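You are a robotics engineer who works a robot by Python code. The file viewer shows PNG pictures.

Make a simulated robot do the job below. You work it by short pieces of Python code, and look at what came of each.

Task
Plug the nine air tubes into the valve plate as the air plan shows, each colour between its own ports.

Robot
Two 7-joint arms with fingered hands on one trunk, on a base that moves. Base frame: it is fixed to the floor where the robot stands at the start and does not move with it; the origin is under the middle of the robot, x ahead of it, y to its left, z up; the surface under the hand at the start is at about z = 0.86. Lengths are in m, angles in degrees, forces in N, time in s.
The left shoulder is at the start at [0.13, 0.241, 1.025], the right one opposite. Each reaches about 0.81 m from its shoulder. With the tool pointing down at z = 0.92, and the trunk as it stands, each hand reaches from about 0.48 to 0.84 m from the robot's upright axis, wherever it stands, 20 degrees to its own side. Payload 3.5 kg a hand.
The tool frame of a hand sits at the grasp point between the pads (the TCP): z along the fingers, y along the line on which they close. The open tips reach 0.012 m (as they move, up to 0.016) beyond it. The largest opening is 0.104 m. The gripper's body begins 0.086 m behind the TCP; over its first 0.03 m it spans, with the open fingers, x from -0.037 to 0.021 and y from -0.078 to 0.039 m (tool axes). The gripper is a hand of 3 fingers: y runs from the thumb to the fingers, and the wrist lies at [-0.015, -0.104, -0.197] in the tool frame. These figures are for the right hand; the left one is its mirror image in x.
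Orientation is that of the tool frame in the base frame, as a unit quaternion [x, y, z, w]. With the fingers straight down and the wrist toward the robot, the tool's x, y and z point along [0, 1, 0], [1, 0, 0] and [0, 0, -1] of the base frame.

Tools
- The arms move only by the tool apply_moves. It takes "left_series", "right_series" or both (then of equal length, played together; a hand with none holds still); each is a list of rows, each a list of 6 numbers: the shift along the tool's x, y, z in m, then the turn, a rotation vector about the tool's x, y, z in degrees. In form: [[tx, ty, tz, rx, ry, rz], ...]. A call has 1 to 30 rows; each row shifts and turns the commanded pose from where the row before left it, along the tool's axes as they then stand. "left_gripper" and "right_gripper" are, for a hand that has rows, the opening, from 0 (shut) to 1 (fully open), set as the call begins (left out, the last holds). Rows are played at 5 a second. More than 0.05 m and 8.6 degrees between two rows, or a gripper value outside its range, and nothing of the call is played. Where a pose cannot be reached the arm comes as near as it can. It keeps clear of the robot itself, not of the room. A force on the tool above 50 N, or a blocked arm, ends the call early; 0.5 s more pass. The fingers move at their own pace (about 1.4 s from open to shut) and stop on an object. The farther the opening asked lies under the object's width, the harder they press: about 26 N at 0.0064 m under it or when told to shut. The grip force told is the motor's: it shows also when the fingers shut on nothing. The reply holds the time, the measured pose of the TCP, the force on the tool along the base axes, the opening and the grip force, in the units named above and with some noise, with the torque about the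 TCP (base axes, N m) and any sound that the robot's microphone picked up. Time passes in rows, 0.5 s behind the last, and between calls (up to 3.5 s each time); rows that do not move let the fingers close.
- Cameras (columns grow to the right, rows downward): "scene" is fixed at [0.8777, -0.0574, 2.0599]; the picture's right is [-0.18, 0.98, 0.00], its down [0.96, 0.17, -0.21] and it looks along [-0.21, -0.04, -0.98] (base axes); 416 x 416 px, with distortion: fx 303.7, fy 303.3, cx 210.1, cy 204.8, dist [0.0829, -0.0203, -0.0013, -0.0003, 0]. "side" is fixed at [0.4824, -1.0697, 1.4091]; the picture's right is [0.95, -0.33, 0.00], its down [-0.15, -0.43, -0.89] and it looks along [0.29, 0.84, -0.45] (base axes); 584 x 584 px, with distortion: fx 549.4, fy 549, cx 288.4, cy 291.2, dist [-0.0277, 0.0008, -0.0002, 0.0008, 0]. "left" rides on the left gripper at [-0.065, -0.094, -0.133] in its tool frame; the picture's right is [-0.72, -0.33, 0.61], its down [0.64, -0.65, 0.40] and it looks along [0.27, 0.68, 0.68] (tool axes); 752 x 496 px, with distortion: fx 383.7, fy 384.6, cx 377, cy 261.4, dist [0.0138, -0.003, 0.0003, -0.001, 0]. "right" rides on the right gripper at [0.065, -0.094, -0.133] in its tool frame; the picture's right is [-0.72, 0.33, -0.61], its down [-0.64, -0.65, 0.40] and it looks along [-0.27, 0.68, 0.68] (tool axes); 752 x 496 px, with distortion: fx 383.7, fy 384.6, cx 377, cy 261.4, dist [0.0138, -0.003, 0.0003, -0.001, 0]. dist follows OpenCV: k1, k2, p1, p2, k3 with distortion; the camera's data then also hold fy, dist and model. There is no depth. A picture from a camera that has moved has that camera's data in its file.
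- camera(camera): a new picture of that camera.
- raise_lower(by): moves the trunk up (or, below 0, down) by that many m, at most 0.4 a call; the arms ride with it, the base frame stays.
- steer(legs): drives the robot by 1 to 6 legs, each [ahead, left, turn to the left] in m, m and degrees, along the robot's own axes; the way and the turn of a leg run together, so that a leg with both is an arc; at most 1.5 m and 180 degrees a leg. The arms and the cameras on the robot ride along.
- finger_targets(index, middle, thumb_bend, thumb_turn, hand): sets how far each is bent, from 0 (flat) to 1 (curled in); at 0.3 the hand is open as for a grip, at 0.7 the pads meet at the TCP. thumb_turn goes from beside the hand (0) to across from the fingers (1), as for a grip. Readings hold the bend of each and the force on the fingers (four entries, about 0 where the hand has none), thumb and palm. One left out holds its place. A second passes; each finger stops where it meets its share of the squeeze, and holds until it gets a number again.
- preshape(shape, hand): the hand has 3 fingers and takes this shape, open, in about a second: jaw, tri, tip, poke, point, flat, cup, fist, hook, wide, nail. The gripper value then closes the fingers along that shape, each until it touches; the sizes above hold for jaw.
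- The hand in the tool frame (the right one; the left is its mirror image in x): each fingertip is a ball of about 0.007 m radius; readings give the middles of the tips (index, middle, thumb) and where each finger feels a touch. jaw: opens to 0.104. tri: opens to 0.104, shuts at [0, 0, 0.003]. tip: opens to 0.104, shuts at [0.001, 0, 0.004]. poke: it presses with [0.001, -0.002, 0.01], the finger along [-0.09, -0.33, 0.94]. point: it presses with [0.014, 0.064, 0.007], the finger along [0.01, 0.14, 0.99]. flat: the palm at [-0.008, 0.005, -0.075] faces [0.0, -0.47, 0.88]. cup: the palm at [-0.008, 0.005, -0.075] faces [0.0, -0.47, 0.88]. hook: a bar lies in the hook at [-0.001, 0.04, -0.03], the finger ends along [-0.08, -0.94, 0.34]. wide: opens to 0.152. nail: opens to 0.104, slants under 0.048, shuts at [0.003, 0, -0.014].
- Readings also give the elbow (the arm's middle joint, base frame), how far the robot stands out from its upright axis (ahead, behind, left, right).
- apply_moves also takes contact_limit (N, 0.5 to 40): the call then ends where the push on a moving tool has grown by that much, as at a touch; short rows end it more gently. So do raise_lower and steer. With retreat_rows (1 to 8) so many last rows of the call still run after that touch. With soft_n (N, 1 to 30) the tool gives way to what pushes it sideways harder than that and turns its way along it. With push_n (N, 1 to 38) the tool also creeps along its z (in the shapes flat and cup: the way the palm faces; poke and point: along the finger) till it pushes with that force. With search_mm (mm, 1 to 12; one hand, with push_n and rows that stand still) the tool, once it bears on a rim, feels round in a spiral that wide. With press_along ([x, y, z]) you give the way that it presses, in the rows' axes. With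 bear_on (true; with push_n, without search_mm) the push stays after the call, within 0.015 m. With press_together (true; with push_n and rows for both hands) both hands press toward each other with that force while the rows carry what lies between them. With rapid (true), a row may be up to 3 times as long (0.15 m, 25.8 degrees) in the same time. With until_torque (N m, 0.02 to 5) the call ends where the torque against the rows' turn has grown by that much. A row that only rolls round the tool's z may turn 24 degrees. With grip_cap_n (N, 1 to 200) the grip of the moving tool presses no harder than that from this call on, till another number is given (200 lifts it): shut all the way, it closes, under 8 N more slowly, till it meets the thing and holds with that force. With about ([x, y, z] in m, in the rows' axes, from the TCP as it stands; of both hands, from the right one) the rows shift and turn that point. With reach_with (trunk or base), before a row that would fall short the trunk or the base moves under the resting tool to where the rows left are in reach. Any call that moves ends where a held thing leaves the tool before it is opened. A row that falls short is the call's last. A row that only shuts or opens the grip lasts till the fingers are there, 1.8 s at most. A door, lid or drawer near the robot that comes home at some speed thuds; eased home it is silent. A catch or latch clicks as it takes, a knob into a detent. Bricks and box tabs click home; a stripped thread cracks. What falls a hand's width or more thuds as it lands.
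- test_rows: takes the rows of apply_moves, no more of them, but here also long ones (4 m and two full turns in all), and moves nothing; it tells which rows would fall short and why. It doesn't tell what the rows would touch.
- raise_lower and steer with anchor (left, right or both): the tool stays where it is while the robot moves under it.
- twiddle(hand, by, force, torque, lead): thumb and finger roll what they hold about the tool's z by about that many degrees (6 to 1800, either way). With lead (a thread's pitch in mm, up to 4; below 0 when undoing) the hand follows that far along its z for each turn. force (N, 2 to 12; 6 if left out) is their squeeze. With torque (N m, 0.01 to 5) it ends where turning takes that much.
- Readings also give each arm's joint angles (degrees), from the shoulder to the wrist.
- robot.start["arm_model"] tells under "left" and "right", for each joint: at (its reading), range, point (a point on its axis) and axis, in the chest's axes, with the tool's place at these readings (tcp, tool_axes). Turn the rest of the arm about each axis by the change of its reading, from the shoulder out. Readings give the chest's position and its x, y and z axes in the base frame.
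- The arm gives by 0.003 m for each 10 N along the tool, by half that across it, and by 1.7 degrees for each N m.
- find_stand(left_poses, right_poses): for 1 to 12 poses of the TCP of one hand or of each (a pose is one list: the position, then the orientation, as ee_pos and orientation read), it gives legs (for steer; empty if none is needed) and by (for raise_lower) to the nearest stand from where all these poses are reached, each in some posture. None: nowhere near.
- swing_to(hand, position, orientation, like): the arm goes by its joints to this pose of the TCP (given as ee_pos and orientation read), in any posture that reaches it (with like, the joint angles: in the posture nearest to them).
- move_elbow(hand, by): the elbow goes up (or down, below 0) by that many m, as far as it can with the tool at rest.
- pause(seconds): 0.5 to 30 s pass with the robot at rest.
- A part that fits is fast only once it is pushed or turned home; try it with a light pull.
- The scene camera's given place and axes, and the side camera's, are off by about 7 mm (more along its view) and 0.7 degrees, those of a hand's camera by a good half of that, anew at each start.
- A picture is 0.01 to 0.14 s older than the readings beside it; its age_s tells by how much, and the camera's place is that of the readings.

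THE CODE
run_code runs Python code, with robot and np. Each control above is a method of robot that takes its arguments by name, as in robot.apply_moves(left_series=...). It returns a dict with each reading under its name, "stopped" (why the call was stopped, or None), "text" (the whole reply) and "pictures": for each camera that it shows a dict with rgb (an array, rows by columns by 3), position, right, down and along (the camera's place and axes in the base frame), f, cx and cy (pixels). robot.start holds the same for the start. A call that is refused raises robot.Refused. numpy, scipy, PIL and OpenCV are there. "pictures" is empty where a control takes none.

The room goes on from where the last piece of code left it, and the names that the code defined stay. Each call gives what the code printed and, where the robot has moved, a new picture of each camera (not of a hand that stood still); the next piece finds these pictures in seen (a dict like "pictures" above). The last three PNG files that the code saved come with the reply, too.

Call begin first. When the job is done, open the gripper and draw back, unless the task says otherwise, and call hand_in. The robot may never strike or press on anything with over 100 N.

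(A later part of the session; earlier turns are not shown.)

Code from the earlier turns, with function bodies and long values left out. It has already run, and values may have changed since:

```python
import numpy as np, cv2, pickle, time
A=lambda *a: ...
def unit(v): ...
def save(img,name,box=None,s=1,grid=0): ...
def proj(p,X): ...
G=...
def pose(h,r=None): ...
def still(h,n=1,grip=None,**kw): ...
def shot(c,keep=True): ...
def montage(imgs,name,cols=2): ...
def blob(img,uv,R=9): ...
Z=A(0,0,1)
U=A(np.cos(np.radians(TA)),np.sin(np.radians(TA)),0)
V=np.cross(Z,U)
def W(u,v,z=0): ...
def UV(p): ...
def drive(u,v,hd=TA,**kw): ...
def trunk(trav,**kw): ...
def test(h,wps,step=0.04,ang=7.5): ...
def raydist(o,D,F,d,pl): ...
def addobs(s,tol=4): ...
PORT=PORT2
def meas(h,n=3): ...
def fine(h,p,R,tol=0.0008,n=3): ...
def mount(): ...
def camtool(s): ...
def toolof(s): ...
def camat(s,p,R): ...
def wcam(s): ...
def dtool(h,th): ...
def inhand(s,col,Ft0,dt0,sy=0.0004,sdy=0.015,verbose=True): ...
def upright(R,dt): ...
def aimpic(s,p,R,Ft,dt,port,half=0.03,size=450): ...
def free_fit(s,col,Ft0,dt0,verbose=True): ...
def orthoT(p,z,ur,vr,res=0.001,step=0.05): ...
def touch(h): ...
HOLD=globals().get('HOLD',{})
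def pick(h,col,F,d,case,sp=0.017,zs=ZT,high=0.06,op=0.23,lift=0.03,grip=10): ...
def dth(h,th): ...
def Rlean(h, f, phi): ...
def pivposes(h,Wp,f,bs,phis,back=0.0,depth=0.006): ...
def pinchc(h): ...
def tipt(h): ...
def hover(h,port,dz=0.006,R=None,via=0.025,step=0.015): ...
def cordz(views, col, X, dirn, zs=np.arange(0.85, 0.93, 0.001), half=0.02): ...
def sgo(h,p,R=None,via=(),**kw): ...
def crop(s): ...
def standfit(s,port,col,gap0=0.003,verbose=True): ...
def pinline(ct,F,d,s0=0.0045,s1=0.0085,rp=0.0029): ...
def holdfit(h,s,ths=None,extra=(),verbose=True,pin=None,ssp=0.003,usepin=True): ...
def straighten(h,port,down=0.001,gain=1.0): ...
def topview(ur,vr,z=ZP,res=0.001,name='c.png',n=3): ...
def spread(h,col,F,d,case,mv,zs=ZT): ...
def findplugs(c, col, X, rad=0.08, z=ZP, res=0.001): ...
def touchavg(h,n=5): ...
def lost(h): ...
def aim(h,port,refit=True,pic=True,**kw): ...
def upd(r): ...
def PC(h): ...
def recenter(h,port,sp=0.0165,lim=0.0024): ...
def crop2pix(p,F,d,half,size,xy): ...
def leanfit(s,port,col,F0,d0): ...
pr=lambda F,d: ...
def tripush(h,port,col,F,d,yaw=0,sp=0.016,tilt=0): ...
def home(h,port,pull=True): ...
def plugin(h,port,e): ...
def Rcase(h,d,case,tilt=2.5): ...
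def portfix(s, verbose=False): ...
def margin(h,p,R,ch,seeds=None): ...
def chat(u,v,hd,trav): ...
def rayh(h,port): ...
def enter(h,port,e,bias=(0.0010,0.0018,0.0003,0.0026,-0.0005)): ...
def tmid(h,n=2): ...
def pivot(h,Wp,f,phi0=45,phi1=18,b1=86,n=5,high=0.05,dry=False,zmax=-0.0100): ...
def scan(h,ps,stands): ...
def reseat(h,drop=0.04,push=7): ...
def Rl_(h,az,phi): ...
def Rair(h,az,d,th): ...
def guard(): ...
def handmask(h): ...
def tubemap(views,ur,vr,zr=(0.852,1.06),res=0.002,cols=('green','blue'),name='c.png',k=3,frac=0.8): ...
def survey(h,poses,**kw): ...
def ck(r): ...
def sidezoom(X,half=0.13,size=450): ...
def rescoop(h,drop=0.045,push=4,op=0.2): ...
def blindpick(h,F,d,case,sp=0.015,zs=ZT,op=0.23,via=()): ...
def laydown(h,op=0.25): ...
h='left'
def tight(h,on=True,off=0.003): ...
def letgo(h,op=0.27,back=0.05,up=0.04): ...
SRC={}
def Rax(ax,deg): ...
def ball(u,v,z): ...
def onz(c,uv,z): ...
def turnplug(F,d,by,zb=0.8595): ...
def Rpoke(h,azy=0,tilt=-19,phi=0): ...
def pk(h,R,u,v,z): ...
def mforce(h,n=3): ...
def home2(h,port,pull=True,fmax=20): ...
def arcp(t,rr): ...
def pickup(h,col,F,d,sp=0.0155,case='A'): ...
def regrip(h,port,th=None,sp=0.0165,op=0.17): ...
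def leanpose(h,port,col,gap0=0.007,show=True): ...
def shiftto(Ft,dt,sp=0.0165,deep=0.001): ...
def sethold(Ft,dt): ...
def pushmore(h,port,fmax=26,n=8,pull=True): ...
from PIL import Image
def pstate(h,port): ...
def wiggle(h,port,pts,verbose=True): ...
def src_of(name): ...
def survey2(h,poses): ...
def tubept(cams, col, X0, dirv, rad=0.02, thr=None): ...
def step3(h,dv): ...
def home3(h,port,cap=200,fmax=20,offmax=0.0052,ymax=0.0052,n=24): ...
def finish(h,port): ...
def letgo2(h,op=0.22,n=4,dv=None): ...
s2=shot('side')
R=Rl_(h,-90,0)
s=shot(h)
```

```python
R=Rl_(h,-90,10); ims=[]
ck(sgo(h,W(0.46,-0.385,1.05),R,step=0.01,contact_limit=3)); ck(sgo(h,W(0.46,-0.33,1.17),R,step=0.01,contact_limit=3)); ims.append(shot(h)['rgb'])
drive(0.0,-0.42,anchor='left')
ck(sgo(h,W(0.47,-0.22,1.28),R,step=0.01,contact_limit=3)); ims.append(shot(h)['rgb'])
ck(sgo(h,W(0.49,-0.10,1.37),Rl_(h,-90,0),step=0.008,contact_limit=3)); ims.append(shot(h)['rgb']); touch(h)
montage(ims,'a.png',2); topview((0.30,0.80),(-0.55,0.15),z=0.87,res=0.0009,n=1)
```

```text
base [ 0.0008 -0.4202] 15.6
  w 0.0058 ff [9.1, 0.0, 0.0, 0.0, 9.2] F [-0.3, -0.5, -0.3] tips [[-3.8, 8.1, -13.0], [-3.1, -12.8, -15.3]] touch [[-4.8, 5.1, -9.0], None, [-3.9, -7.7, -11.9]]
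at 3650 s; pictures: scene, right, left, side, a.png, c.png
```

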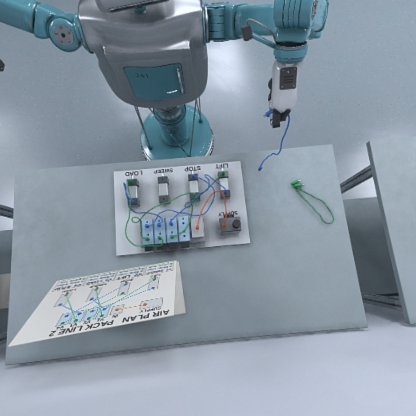

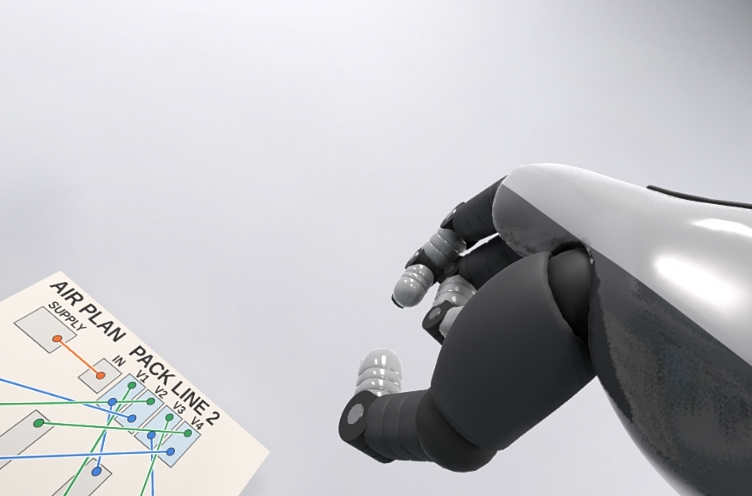

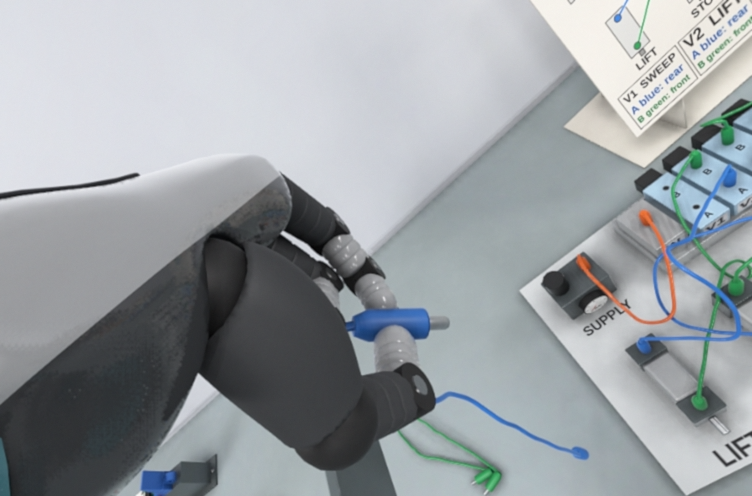

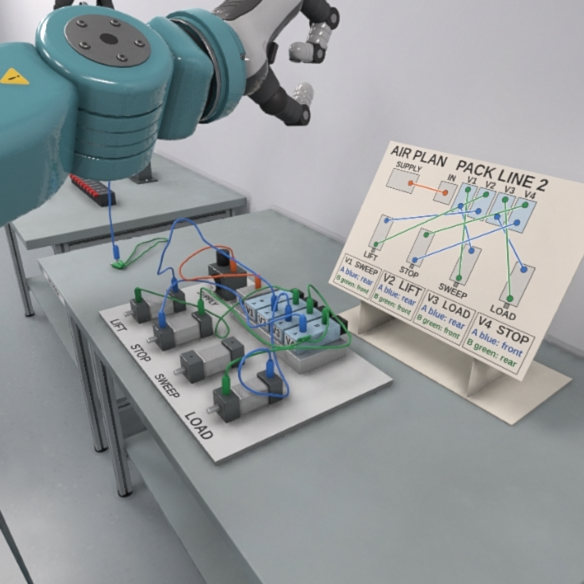

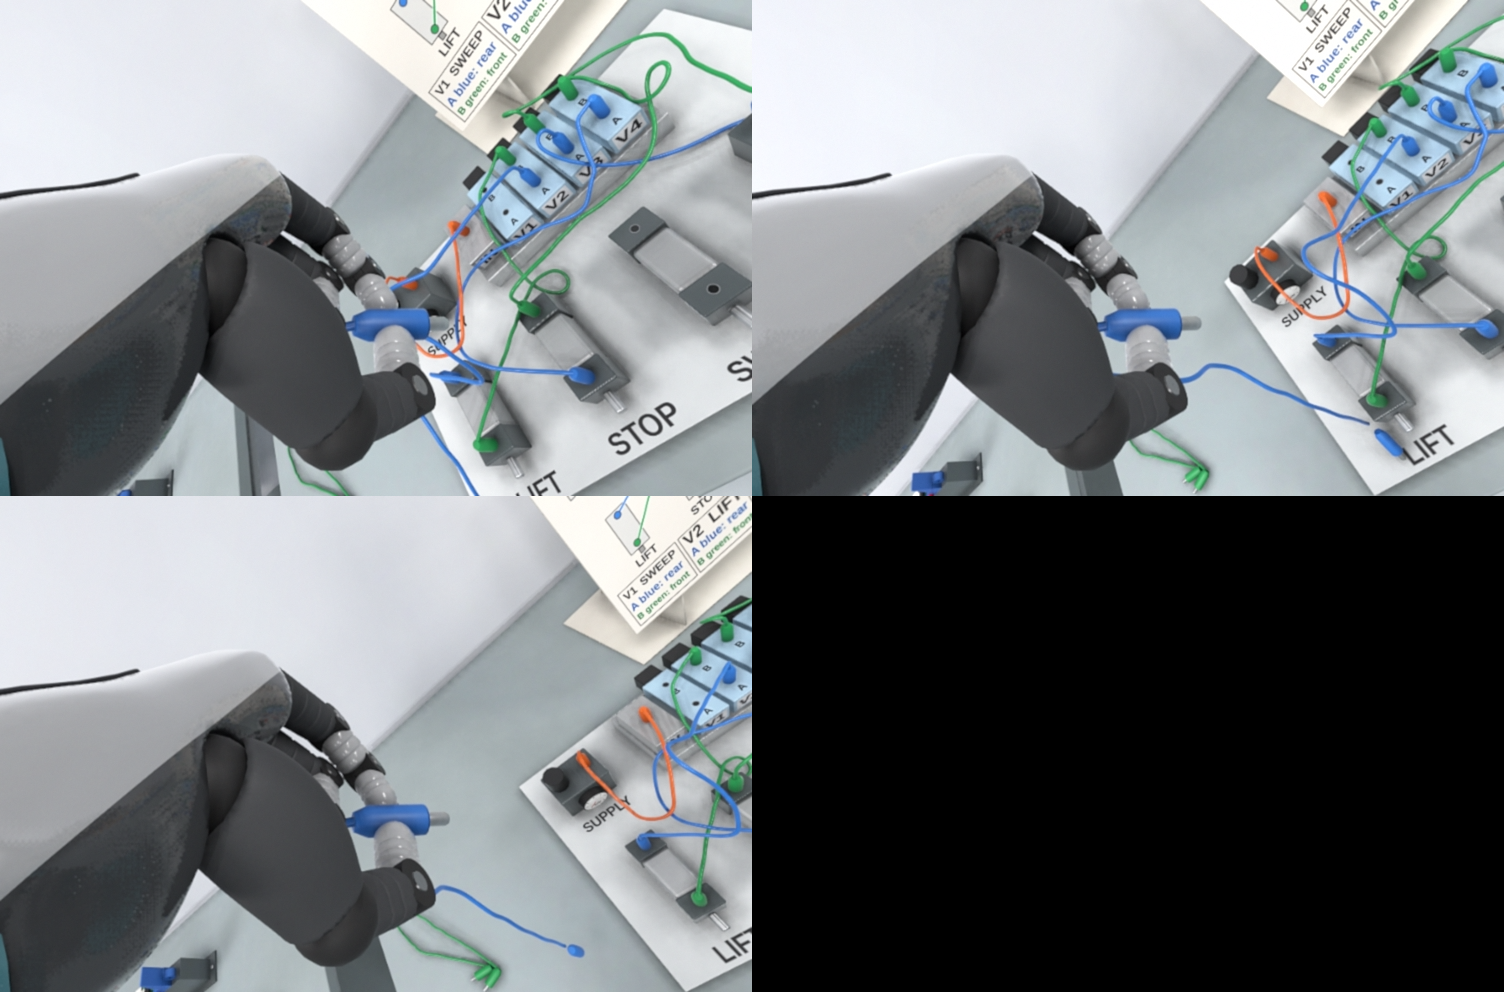

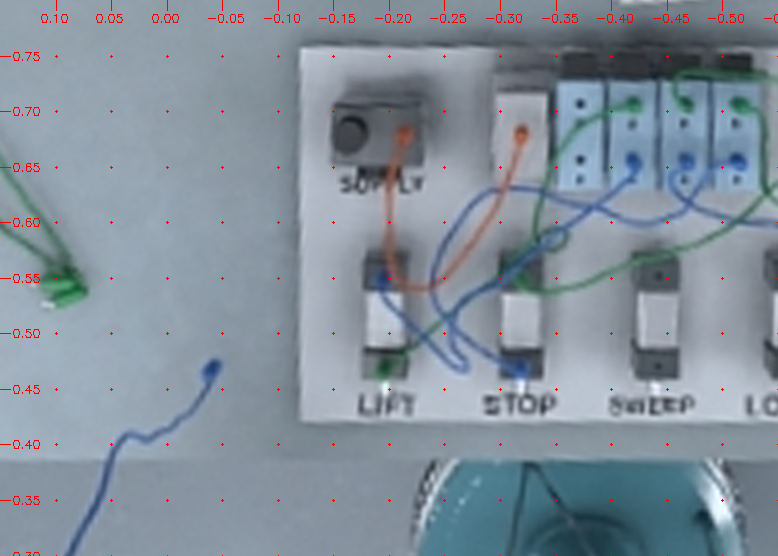

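```python
R=Rl_(h,-90,0); drive(0.05,-0.40)
ck(sgo(h,W(0.63,-0.03,1.36),R,step=0.006)); upd(robot.pause(seconds=4)); s=shot(h); F,d=holdfit(h,s); H=HOLD[h]
ck(sgo(h,W(0.63,-0.035,1.31),R,step=0.006)); ck(sgo(h,W(0.64,-0.12,1.24),R,step=0.01)); ck(sgo(h,W(0.66,-0.24,1.14),R,step=0.012,contact_limit=3))
ck(sgo(h,W(0.68,-0.33,1.06),Rl_(h,-90,10),step=0.012,contact_limit=3)); touch(h)
topview((0.40,0.80),(-0.55,0.15),z=0.87,res=0.0009)
```

```text
base [ 0.0518 -0.3979] 15.7
  hold d [-0.54 -0.04  0.84] th 57.4 sp 17.4 off [ 0.1 -0.1  0. ] tip [-18.7  -3.4  10.3] score 154 pin 7.6/-0.10*
  w 0.0058 ff [8.9, 0.1, 0.0, 0.0, 9.1] F [0.0, 0.2, -0.3] tips [[-3.8, 8.1, -13.0], [-3.1, -12.8, -15.3]] touch [[-4.9, 5.2, -10.4], None, [-4.2, -6.9, -11.2]]
at 3684 s; pictures: scene, right, left, side, c.png
```

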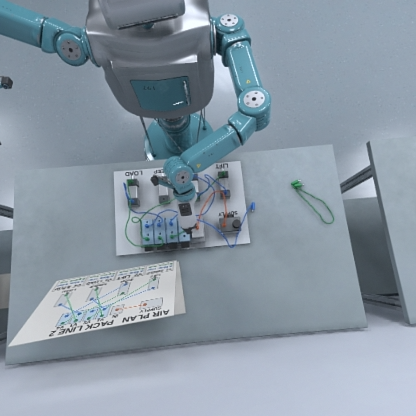

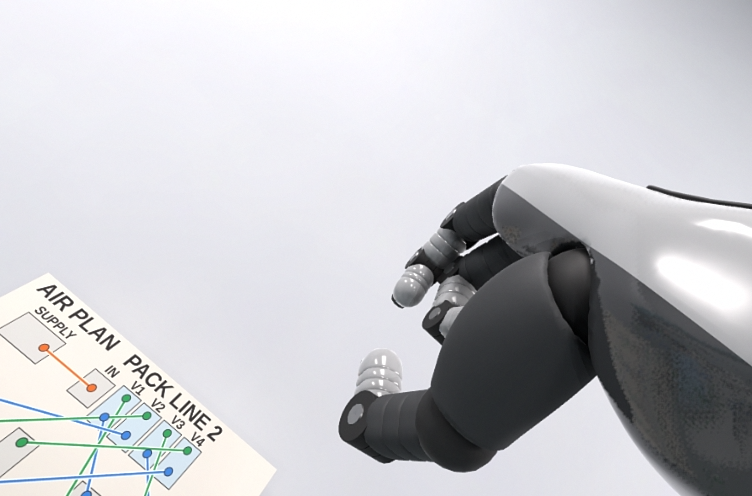

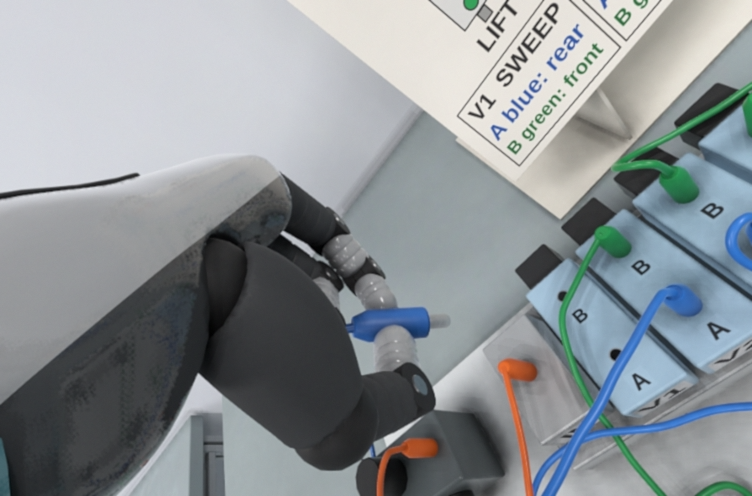

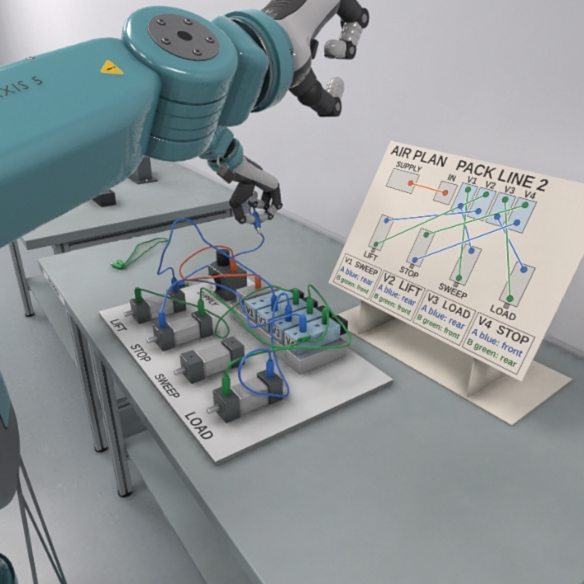

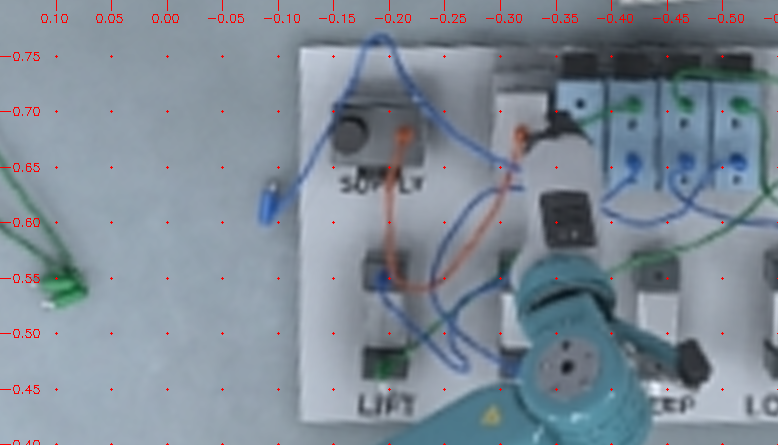

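```python
drive(0.05,-0.48,anchor='left')
s=shot(h); F,d=holdfit(h,s); H=HOLD[h]; H['sp']=float((F-PC(h))@d); tight(h,True,0.002)
R=upright(Rl_(h,-90,30),H['d']); p=PORT['V1A']+Z*0.006-R@tipt(h); print(test(h,[(p+Z*0.08,R),(p-Z*0.018,R)])[:200])
ck(sgo(h,p+Z*0.07+U*0.012,R,step=0.008,contact_limit=3)); ims=[shot(h)['rgb']]
ck(sgo(h,p+Z*0.035+U*0.010,R,step=0.005,contact_limit=3)); ims.append(shot(h)['rgb'])
ck(sgo(h,p+Z*0.012+U*0.004,R,step=0.004,contact_limit=3)); ims.append(shot(h)['rgb'])
ck(sgo(h,p,R,step=0.003,contact_limit=3)); print(mforce(h)); touch(h); montage(ims,'b.png',2)
e=aim(h,'V1A')
```

```text
base [ 0.0484 -0.4811] 15.6
  hold d [-0.55 -0.02  0.83] th 56.6 sp 17.2 off [-0.  -0.2 -0. ] tip [-19.1  -2.9   9.9] score 153 pin 4.7/-0.20*
every row is in reach
left fingertips at the last pose, as now bent (base frame): [[0.749, -0.177, 0.937], [0.742, -0.194, 0.981], [0.728, -0.183, 0.938]]
(array([-0.13,  0.36, -0.13]), False)
  w 0.0058 ff [9.1, 0.0, 0.1, 0.1, 9.1] F [-0.2, 0.2, 0.7] tips [[-3.8, 8.1, -13.0], [-3.1, -12.8, -15.3]] touch [[-4.9, 5.5, -10.7], None, [-3.5, -6.8, -11.3]]
  tip-port [-1.5 -1.5  7.3] lean [-2.7 -3.5] th 53 sp 17.0 off 0.4 ports 1 True Fz 0.7
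at 3696 s; pictures: scene, right, left, side, b.png, a.png
```

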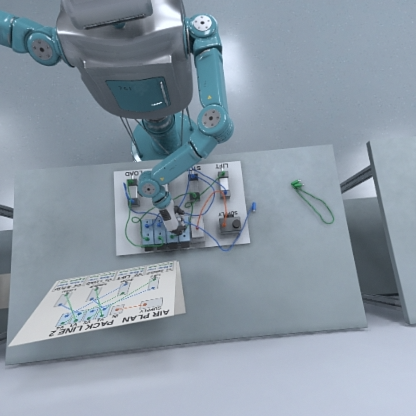

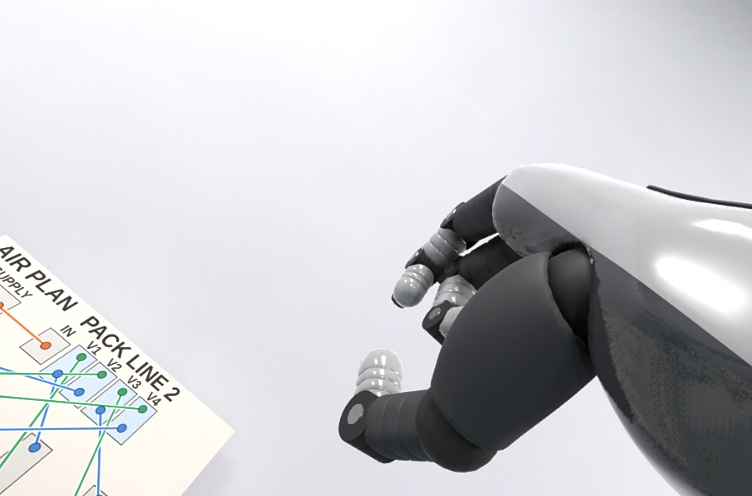

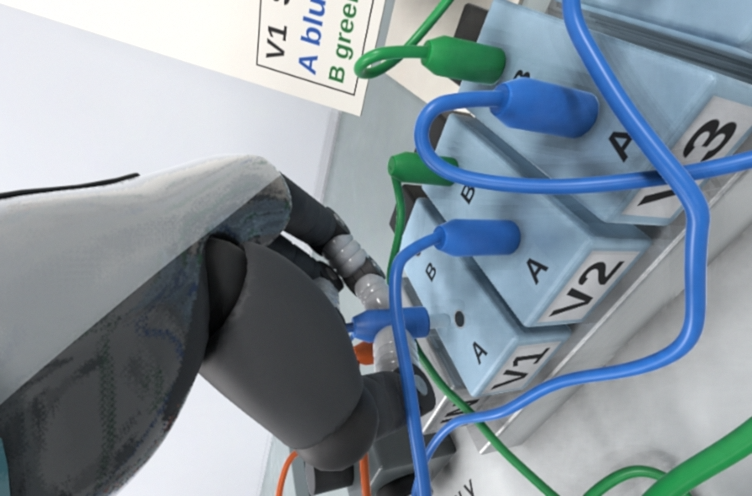

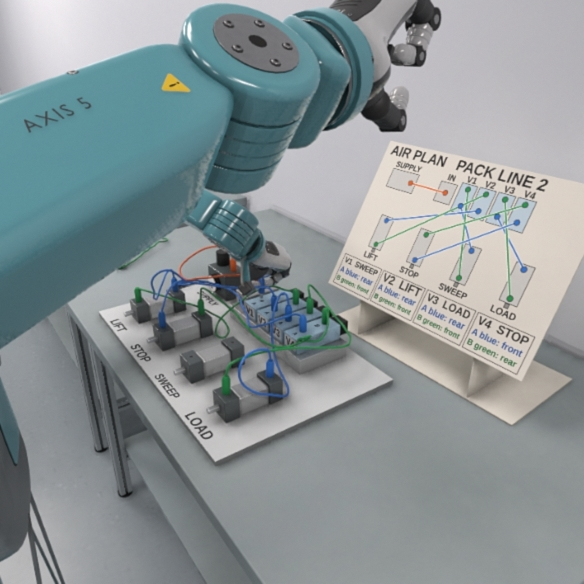

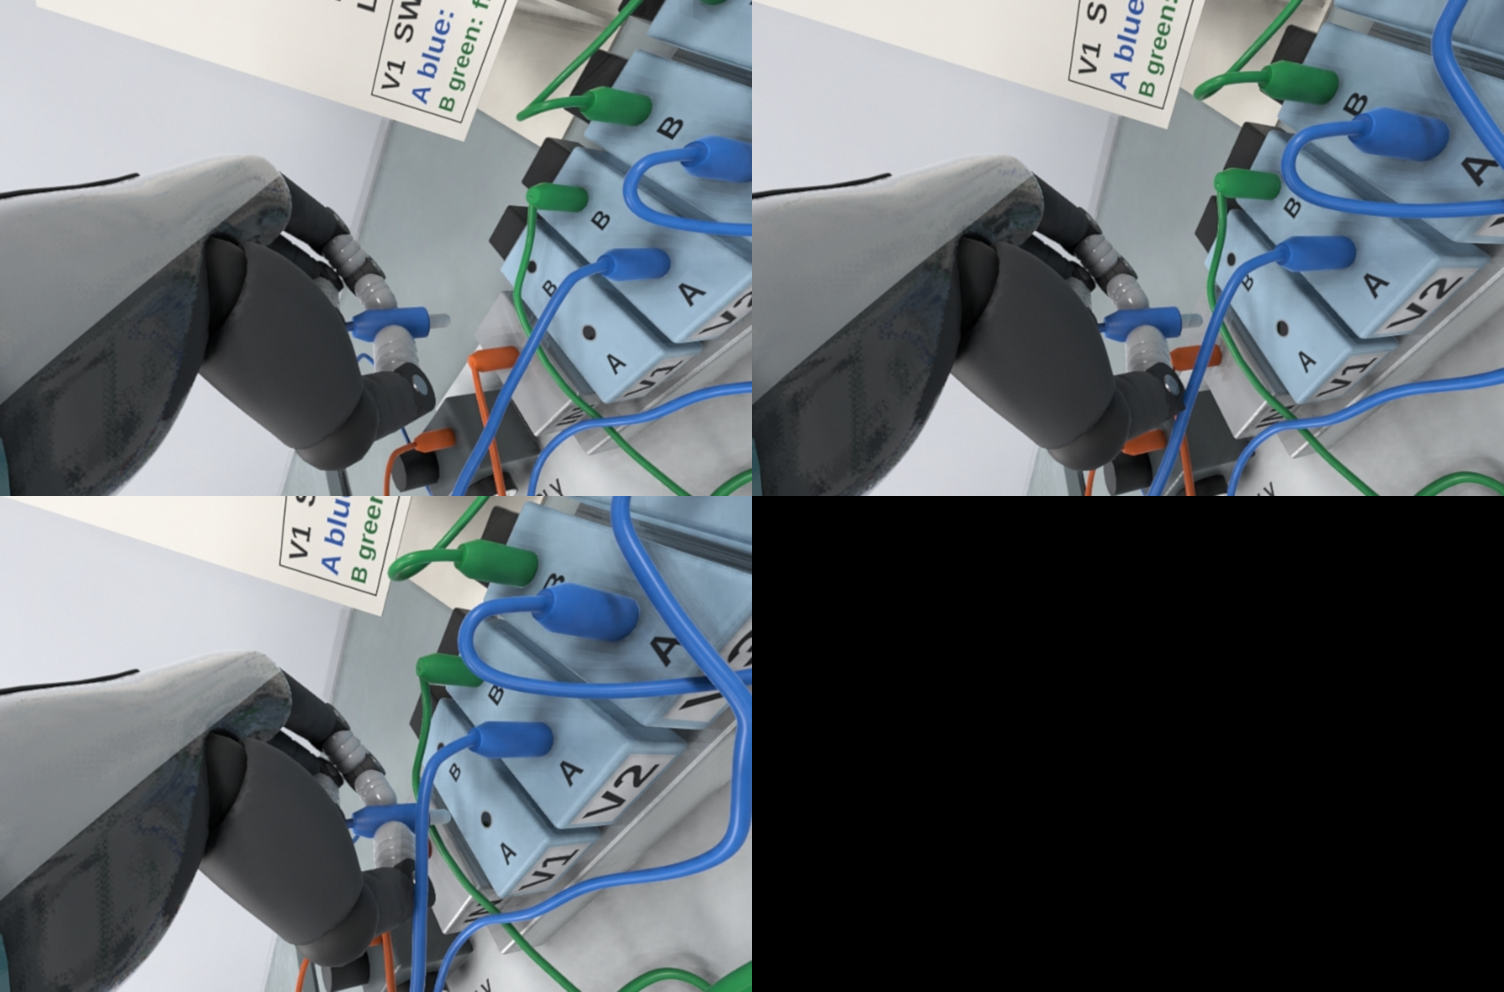

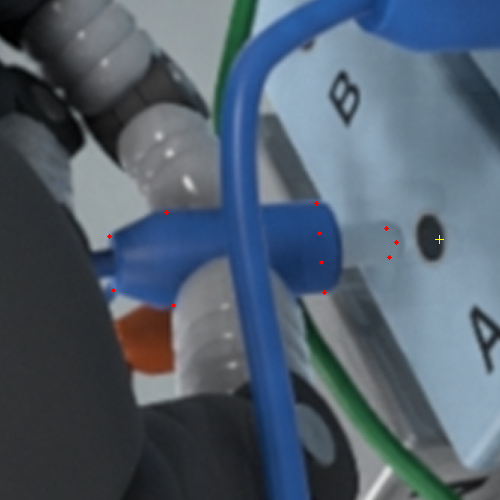

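```python
src=SRC['portfix'].replace("x[:3]/0.0008,x[3:]/0.002]","x[:3]/0.0018,x[3:]/0.002]").replace("loss='cauchy',f_scale=2","loss='soft_l1',f_scale=3")
exec(src); SRC['portfix']=src; open('lib38.py','w').write(src)
s=shot(h); portfix(s,True)
e=aim(h,'V1A'); e=aim(h,'V1A')
```

```text
portfix [-0.2  0.5  0.5  0.   0.  -0. ] ['V1A'] res 0.01
  tip-port [-1.5 -1.5  7.3] lean [-2.6 -3.4] th 53 sp 17.0 off 0.4 ports 1 True Fz 0.7
  tip-port [-1.6 -1.6  7.3] lean [-2.9 -3.7] th 53 sp 16.9 off 0.4 ports 1 True Fz 0.7
at 3696 s; pictures: a.png
```

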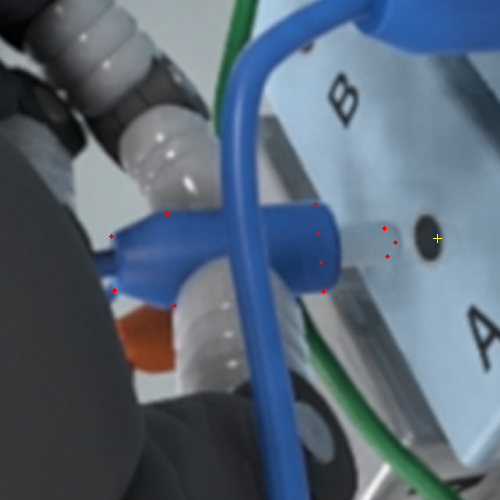

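```python
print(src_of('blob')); print(SRC['aimpic']); print(SRC['drawplug'])
s=shot(h); p,R=toolof(s); c=camat(s,p,R); uv=proj(c,PORT['V1A']); v=PORT['V1A']-c['position']; rr=int(max(9,min(26,0.0085/np.linalg.norm(v)*384))); b=blob(s['rgb'],uv,rr); print(uv,b,rr)
x0,y0=int(uv[0])-25,int(uv[1])-25; im=cv2.resize(s['rgb'][y0:y0+50,x0:x0+50],None,fx=12,fy=12,interpolation=cv2.INTER_NEAREST)
for q,cc in((uv,(255,255,0)),(b,(255,0,0))): cv2.drawMarker(im,(int((q[0]-x0+0.5)*12),int((q[1]-y0+0.5)*12)),cc,0,14,1)
save(im,'a.png')
```

```text
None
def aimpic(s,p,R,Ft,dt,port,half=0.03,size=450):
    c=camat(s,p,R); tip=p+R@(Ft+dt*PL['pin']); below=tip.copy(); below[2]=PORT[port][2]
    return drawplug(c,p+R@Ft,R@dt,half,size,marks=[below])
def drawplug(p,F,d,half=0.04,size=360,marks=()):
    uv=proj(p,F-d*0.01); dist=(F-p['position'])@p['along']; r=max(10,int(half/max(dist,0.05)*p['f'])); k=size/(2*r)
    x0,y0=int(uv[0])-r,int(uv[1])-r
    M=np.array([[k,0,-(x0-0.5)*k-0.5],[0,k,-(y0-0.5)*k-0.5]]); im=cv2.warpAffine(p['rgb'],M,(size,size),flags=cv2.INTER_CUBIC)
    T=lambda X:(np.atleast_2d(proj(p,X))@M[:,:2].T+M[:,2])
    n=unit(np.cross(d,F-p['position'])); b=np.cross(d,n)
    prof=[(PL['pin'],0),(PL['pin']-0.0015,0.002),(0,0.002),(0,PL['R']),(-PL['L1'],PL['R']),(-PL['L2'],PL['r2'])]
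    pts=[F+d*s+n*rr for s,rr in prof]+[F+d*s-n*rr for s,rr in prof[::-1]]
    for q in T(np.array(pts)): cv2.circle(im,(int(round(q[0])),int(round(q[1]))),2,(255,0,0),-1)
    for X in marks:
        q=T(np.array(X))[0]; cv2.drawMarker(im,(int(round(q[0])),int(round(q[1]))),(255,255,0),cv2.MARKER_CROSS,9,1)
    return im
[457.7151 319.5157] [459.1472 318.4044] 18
at 3696 s; pictures: a.png
```

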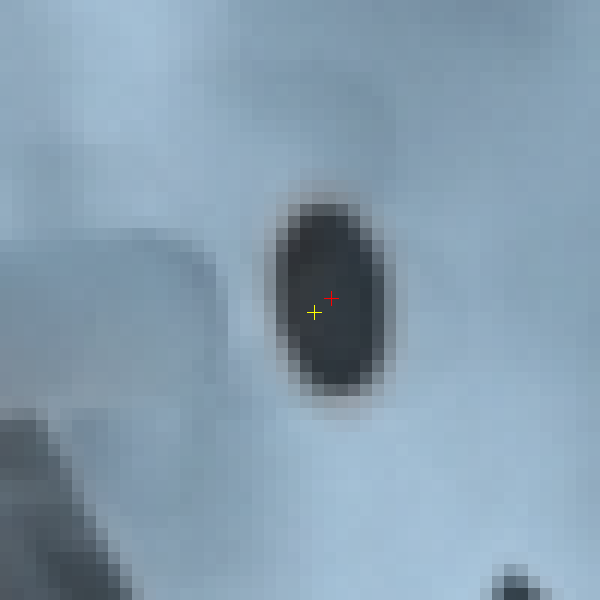

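```python
hover(h,'V1A',dz=0.006,via=0,step=0.003); e=aim(h,'V1A',pic=False); e=enter(h,'V1A',e); print(G['bias'][-1])
```

```text
tip-port [-0.5  1.6  5.6] lean [1.1 0.8] th 54 sp 17.1 off 0.3 ports 1 True Fz 0.3
  tip-port [-0.8  0.2  4.6] lean [1.2 1.1] th 55 sp 17.2 off 0.3 ports 1 True Fz 1.3
  tip-port [0.9 1.2 3. ] lean [1.3 1.3] th 55 sp 17.2 off 0.3 ports 1 True Fz 0.5
  (touch)
  tip-port [ 1.9  1.1 -4.8] lean [2.2 2.8] th 56 sp 17.2 off 0.3 ports 0 False Fz 0.0
  w 0.0057 ff [9.7, 0.0, 0.0, 0.0, 9.7] F [-0.4, 0.1, 0.3] tips [[-3.8, 8.1, -13.0], [-3.1, -12.8, -15.3]] touch [[-5.4, 5.1, -9.0], None, [-4.5, -6.8, -10.4]]
  tip-port [ 2.6  1.9 -4. ] lean [2.5 1.7] th 55 sp 17.3 off 0.3 ports 0 False Fz 0.3
  tip-port [ 2.   1.8 -4.8] lean [2.9 1.8] th 55 sp 16.8 off 0.3 ports 0 False Fz 4.6
  w 0.0058 ff [10.4, 0.1, 0.1, 0.0, 10.4] F [0.2, 0.9, 4.6] tips [[-3.8, 8.1, -13.0], [-3.1, -12.8, -15.3]] touch [[-5.2, 5.8, -8.9], None, [-5.3, -6.9, -10.3]]
('left', 'V1A', np.float64(2.0), np.float64(-0.8))
at 3705 s; pictures: scene, left, side, a.png
```

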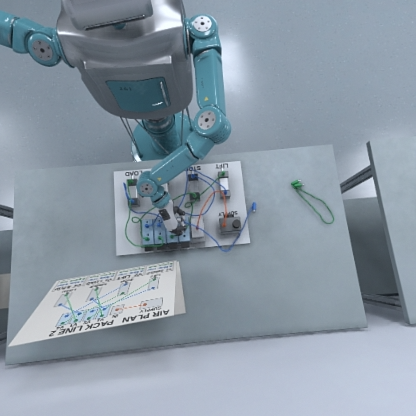

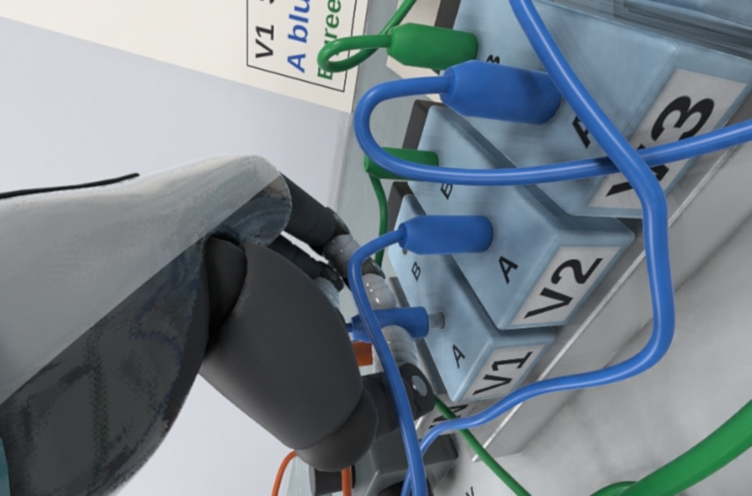

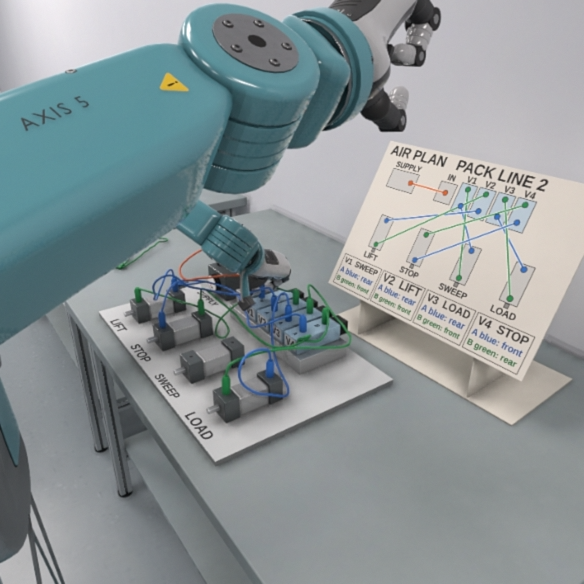

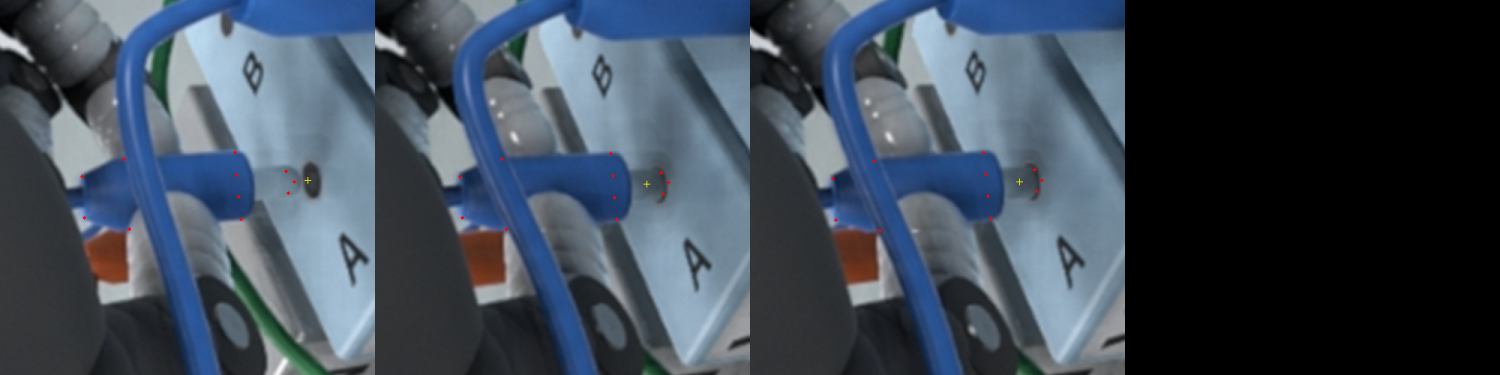

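```python
src='''
def home4(h,port,cap=200,levels=(13,16,19),offmax=0.0055,n=45):
    still(h,3,grip=0.0,grip_cap_n=cap); R=pose(h)[1]; y=unit(R[:,1]*A(1,1,0)); x=np.cross(Z,y); f,snap=mforce(h); ty=tx=0; log=[]; sg=-1; lv=0
    for i in range(n):
        dv=np.zeros(3); tgt=levels[lv]
        if abs(f@x)>1.8 and abs(tx)<0.003: m=np.clip(f@x*0.00015,-0.0005,0.0005); dv+=x*m; tx+=m
        if f[2]<tgt-1: dv[2]=-0.0013
        else:
            if (sg<0 and (f@y>0.45*f[2] or ty<-0.0042)) or (sg>0 and (f@y<-0.12*f[2] or ty>0.002)):
                sg=-sg; lv+=1
                if lv>=len(levels): break
            else: dv+=y*sg*0.0008; ty+=sg*0.0008
        f,sn=step3(h,dv); snap|=sn
        if lost(h): print('\\n'.join(log)); raise RuntimeError('lost')
        gap,dw,sp,off=pstate(h,port)
        log.append('Fz %.1f Fy %.1f Fx %.1f gap %.1f lean %s sp %.1f off %.1f g %.0f ty %.1f'%(f[2],f@y,f@x,gap*1000,np.degrees(UV(dw)[:2]).round(0),sp*1000,off*1000,G['st'][h+'_finger forces'][0],ty*1000))
        if snap or sp<0.0095 or off>offmax or np.hypot(dw[0],dw[1])>0.2: break
    print('  '+'\\n  '.join(log[-14:])); save(G['pspic'],'b.png'); G['snapped'][port]=snap
    return snap
'''
exec(src); open('lib39.py','w').write(src)
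if home4(h,'V1A'): finish(h,'V1A')
touch(h)
```

```text
>> heard: snap
  Fz 9.3 Fy -2.1 Fx 0.8 gap 6.8 lean [5. 4.] sp 15.4 off 0.3 g 23 ty 0.0
  Fz 9.7 Fy -1.4 Fx -0.1 gap 6.8 lean [4. 3.] sp 15.4 off 0.2 g 23 ty 0.0
  Fz 10.8 Fy -2.0 Fx -0.0 gap 6.6 lean [6. 4.] sp 15.2 off 0.3 g 23 ty 0.0
  Fz 12.8 Fy -2.9 Fx 0.0 gap 5.6 lean [4. 3.] sp 14.8 off 0.1 g 24 ty 0.0
  Fz 13.5 Fy -2.2 Fx 0.2 gap 5.0 lean [6. 4.] sp 14.8 off 0.2 g 24 ty -0.8
  Fz 12.1 Fy -0.4 Fx 0.7 gap 5.0 lean [6. 4.] sp 14.6 off 0.2 g 24 ty -1.6
  Fz 12.7 Fy 0.3 Fx -0.0 gap 5.0 lean [6. 4.] sp 14.6 off 0.2 g 25 ty -2.4
  Fz 12.4 Fy 1.8 Fx -0.4 gap 5.7 lean [8. 5.] sp 14.6 off 0.3 g 26 ty -3.2
  Fz 11.8 Fy 4.4 Fx 0.5 gap 4.9 lean [7. 3.] sp 14.5 off 0.4 g 28 ty -4.0
  Fz 13.7 Fy 2.7 Fx 1.1 gap 4.6 lean [8. 4.] sp 14.6 off 0.4 g 28 ty -4.0
  Fz 13.3 Fy 4.3 Fx 0.3 gap 4.0 lean [9. 5.] sp 14.6 off 0.6 g 28 ty -4.8
  Fz 13.5 Fy 4.5 Fx 0.5 gap 3.9 lean [9. 6.] sp 14.7 off 0.5 g 28 ty -4.8
  Fz 14.8 Fy 4.5 Fx 0.7 gap 3.7 lean [7. 4.] sp 14.3 off 0.6 g 28 ty -4.8
  Fz 14.6 Fy 2.9 Fx 0.8 gap 0.7 lean [4. 0.] sp 13.8 off 0.8 g 28 ty -4.8
  pull [ 0.78 -0.79 -4.93]  standing: gap 0.3 mm xy [ 0.1 -0. ] lean [ 1.7 -0.6]
  w 0.0044 ff [23.5, 0.0, 0.0, 0.0, 23.6] F [-0.5, -1.1, -4.1] tips [[-3.9, 8.3, -13.2], [-1.7, -10.2, -14.5]] touch [[-5.3, 5.8, -10.3], None, [-3.8, -7.2, -11.4]]
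at 3728 s; pictures: scene, left, side, b.png, a.png
```

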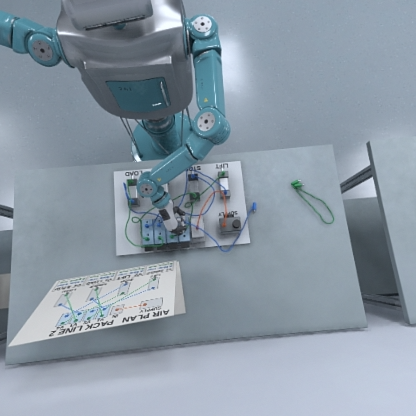

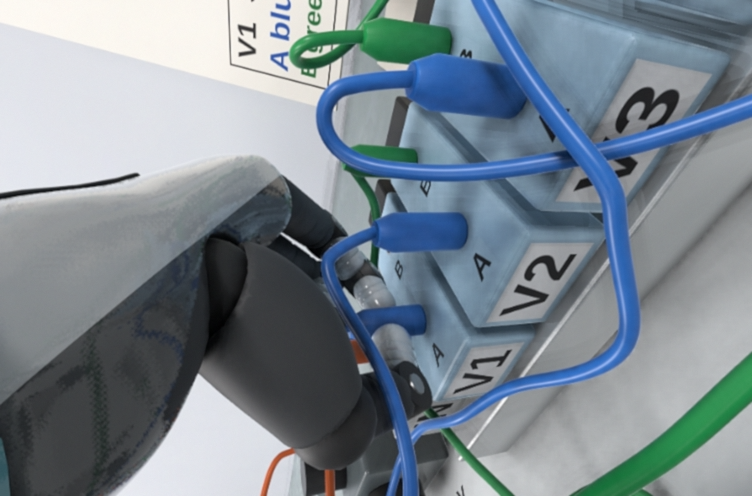

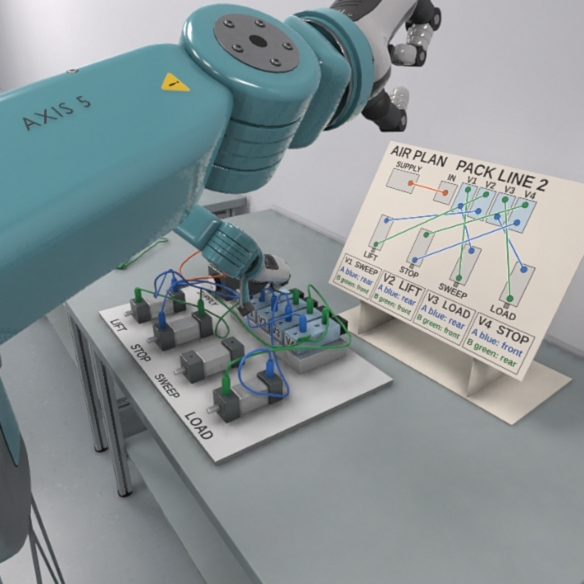

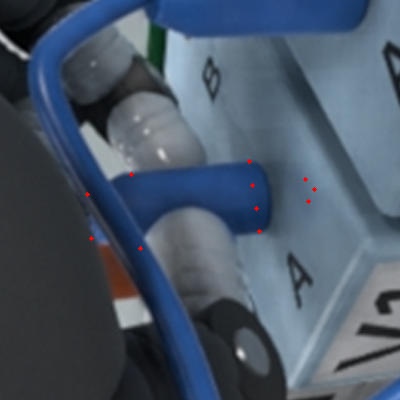

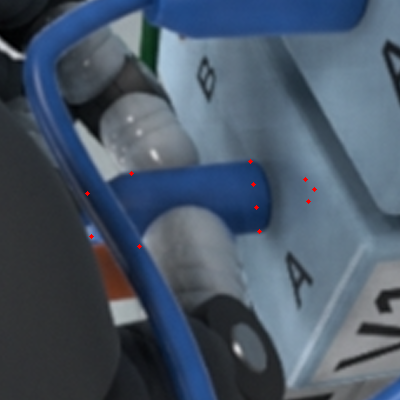

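```python
step3(h,-Z*0.0015); tight(h,False)
still(h,3,grip=0.17); touch(h); f,_=step3(h,Z*0.005); print(f); f,_=step3(h,Z*0.005); print(f)
letgo2(h,op=0.17,n=5,dv=Z*0.022+U*0.001); topview((0.40,0.85),(-0.55,0.15),z=0.87,res=0.0009)
```

```text
w 0.0196 ff [0.0, 2.6, 0.0, 0.0, 0.0] F [-3.1, -3.9, 4.7] tips [[-1.5, 17.4, -14.1], [-3.6, -16.6, -16.0]] touch [None, [6.1, 3.9, -23.5], None]
[-1.16 -3.33 -0.09]
[ 0.46 -0.9   0.18]
   [ 0.665 -0.357  0.957] [-0.3  0.1  0.4]
   [ 0.667 -0.357  0.979] [-0.1  0.1  0.1]
   [ 0.668 -0.358  1.002] [ 0.  -0.6 -0.3]
   [ 0.669 -0.357  1.022] [-0.3  0.1  0.2]
   [ 0.671 -0.357  1.045] [-0.1  0.1 -0.2]
at 3744 s; pictures: scene, left, side, a.png, c.png
```

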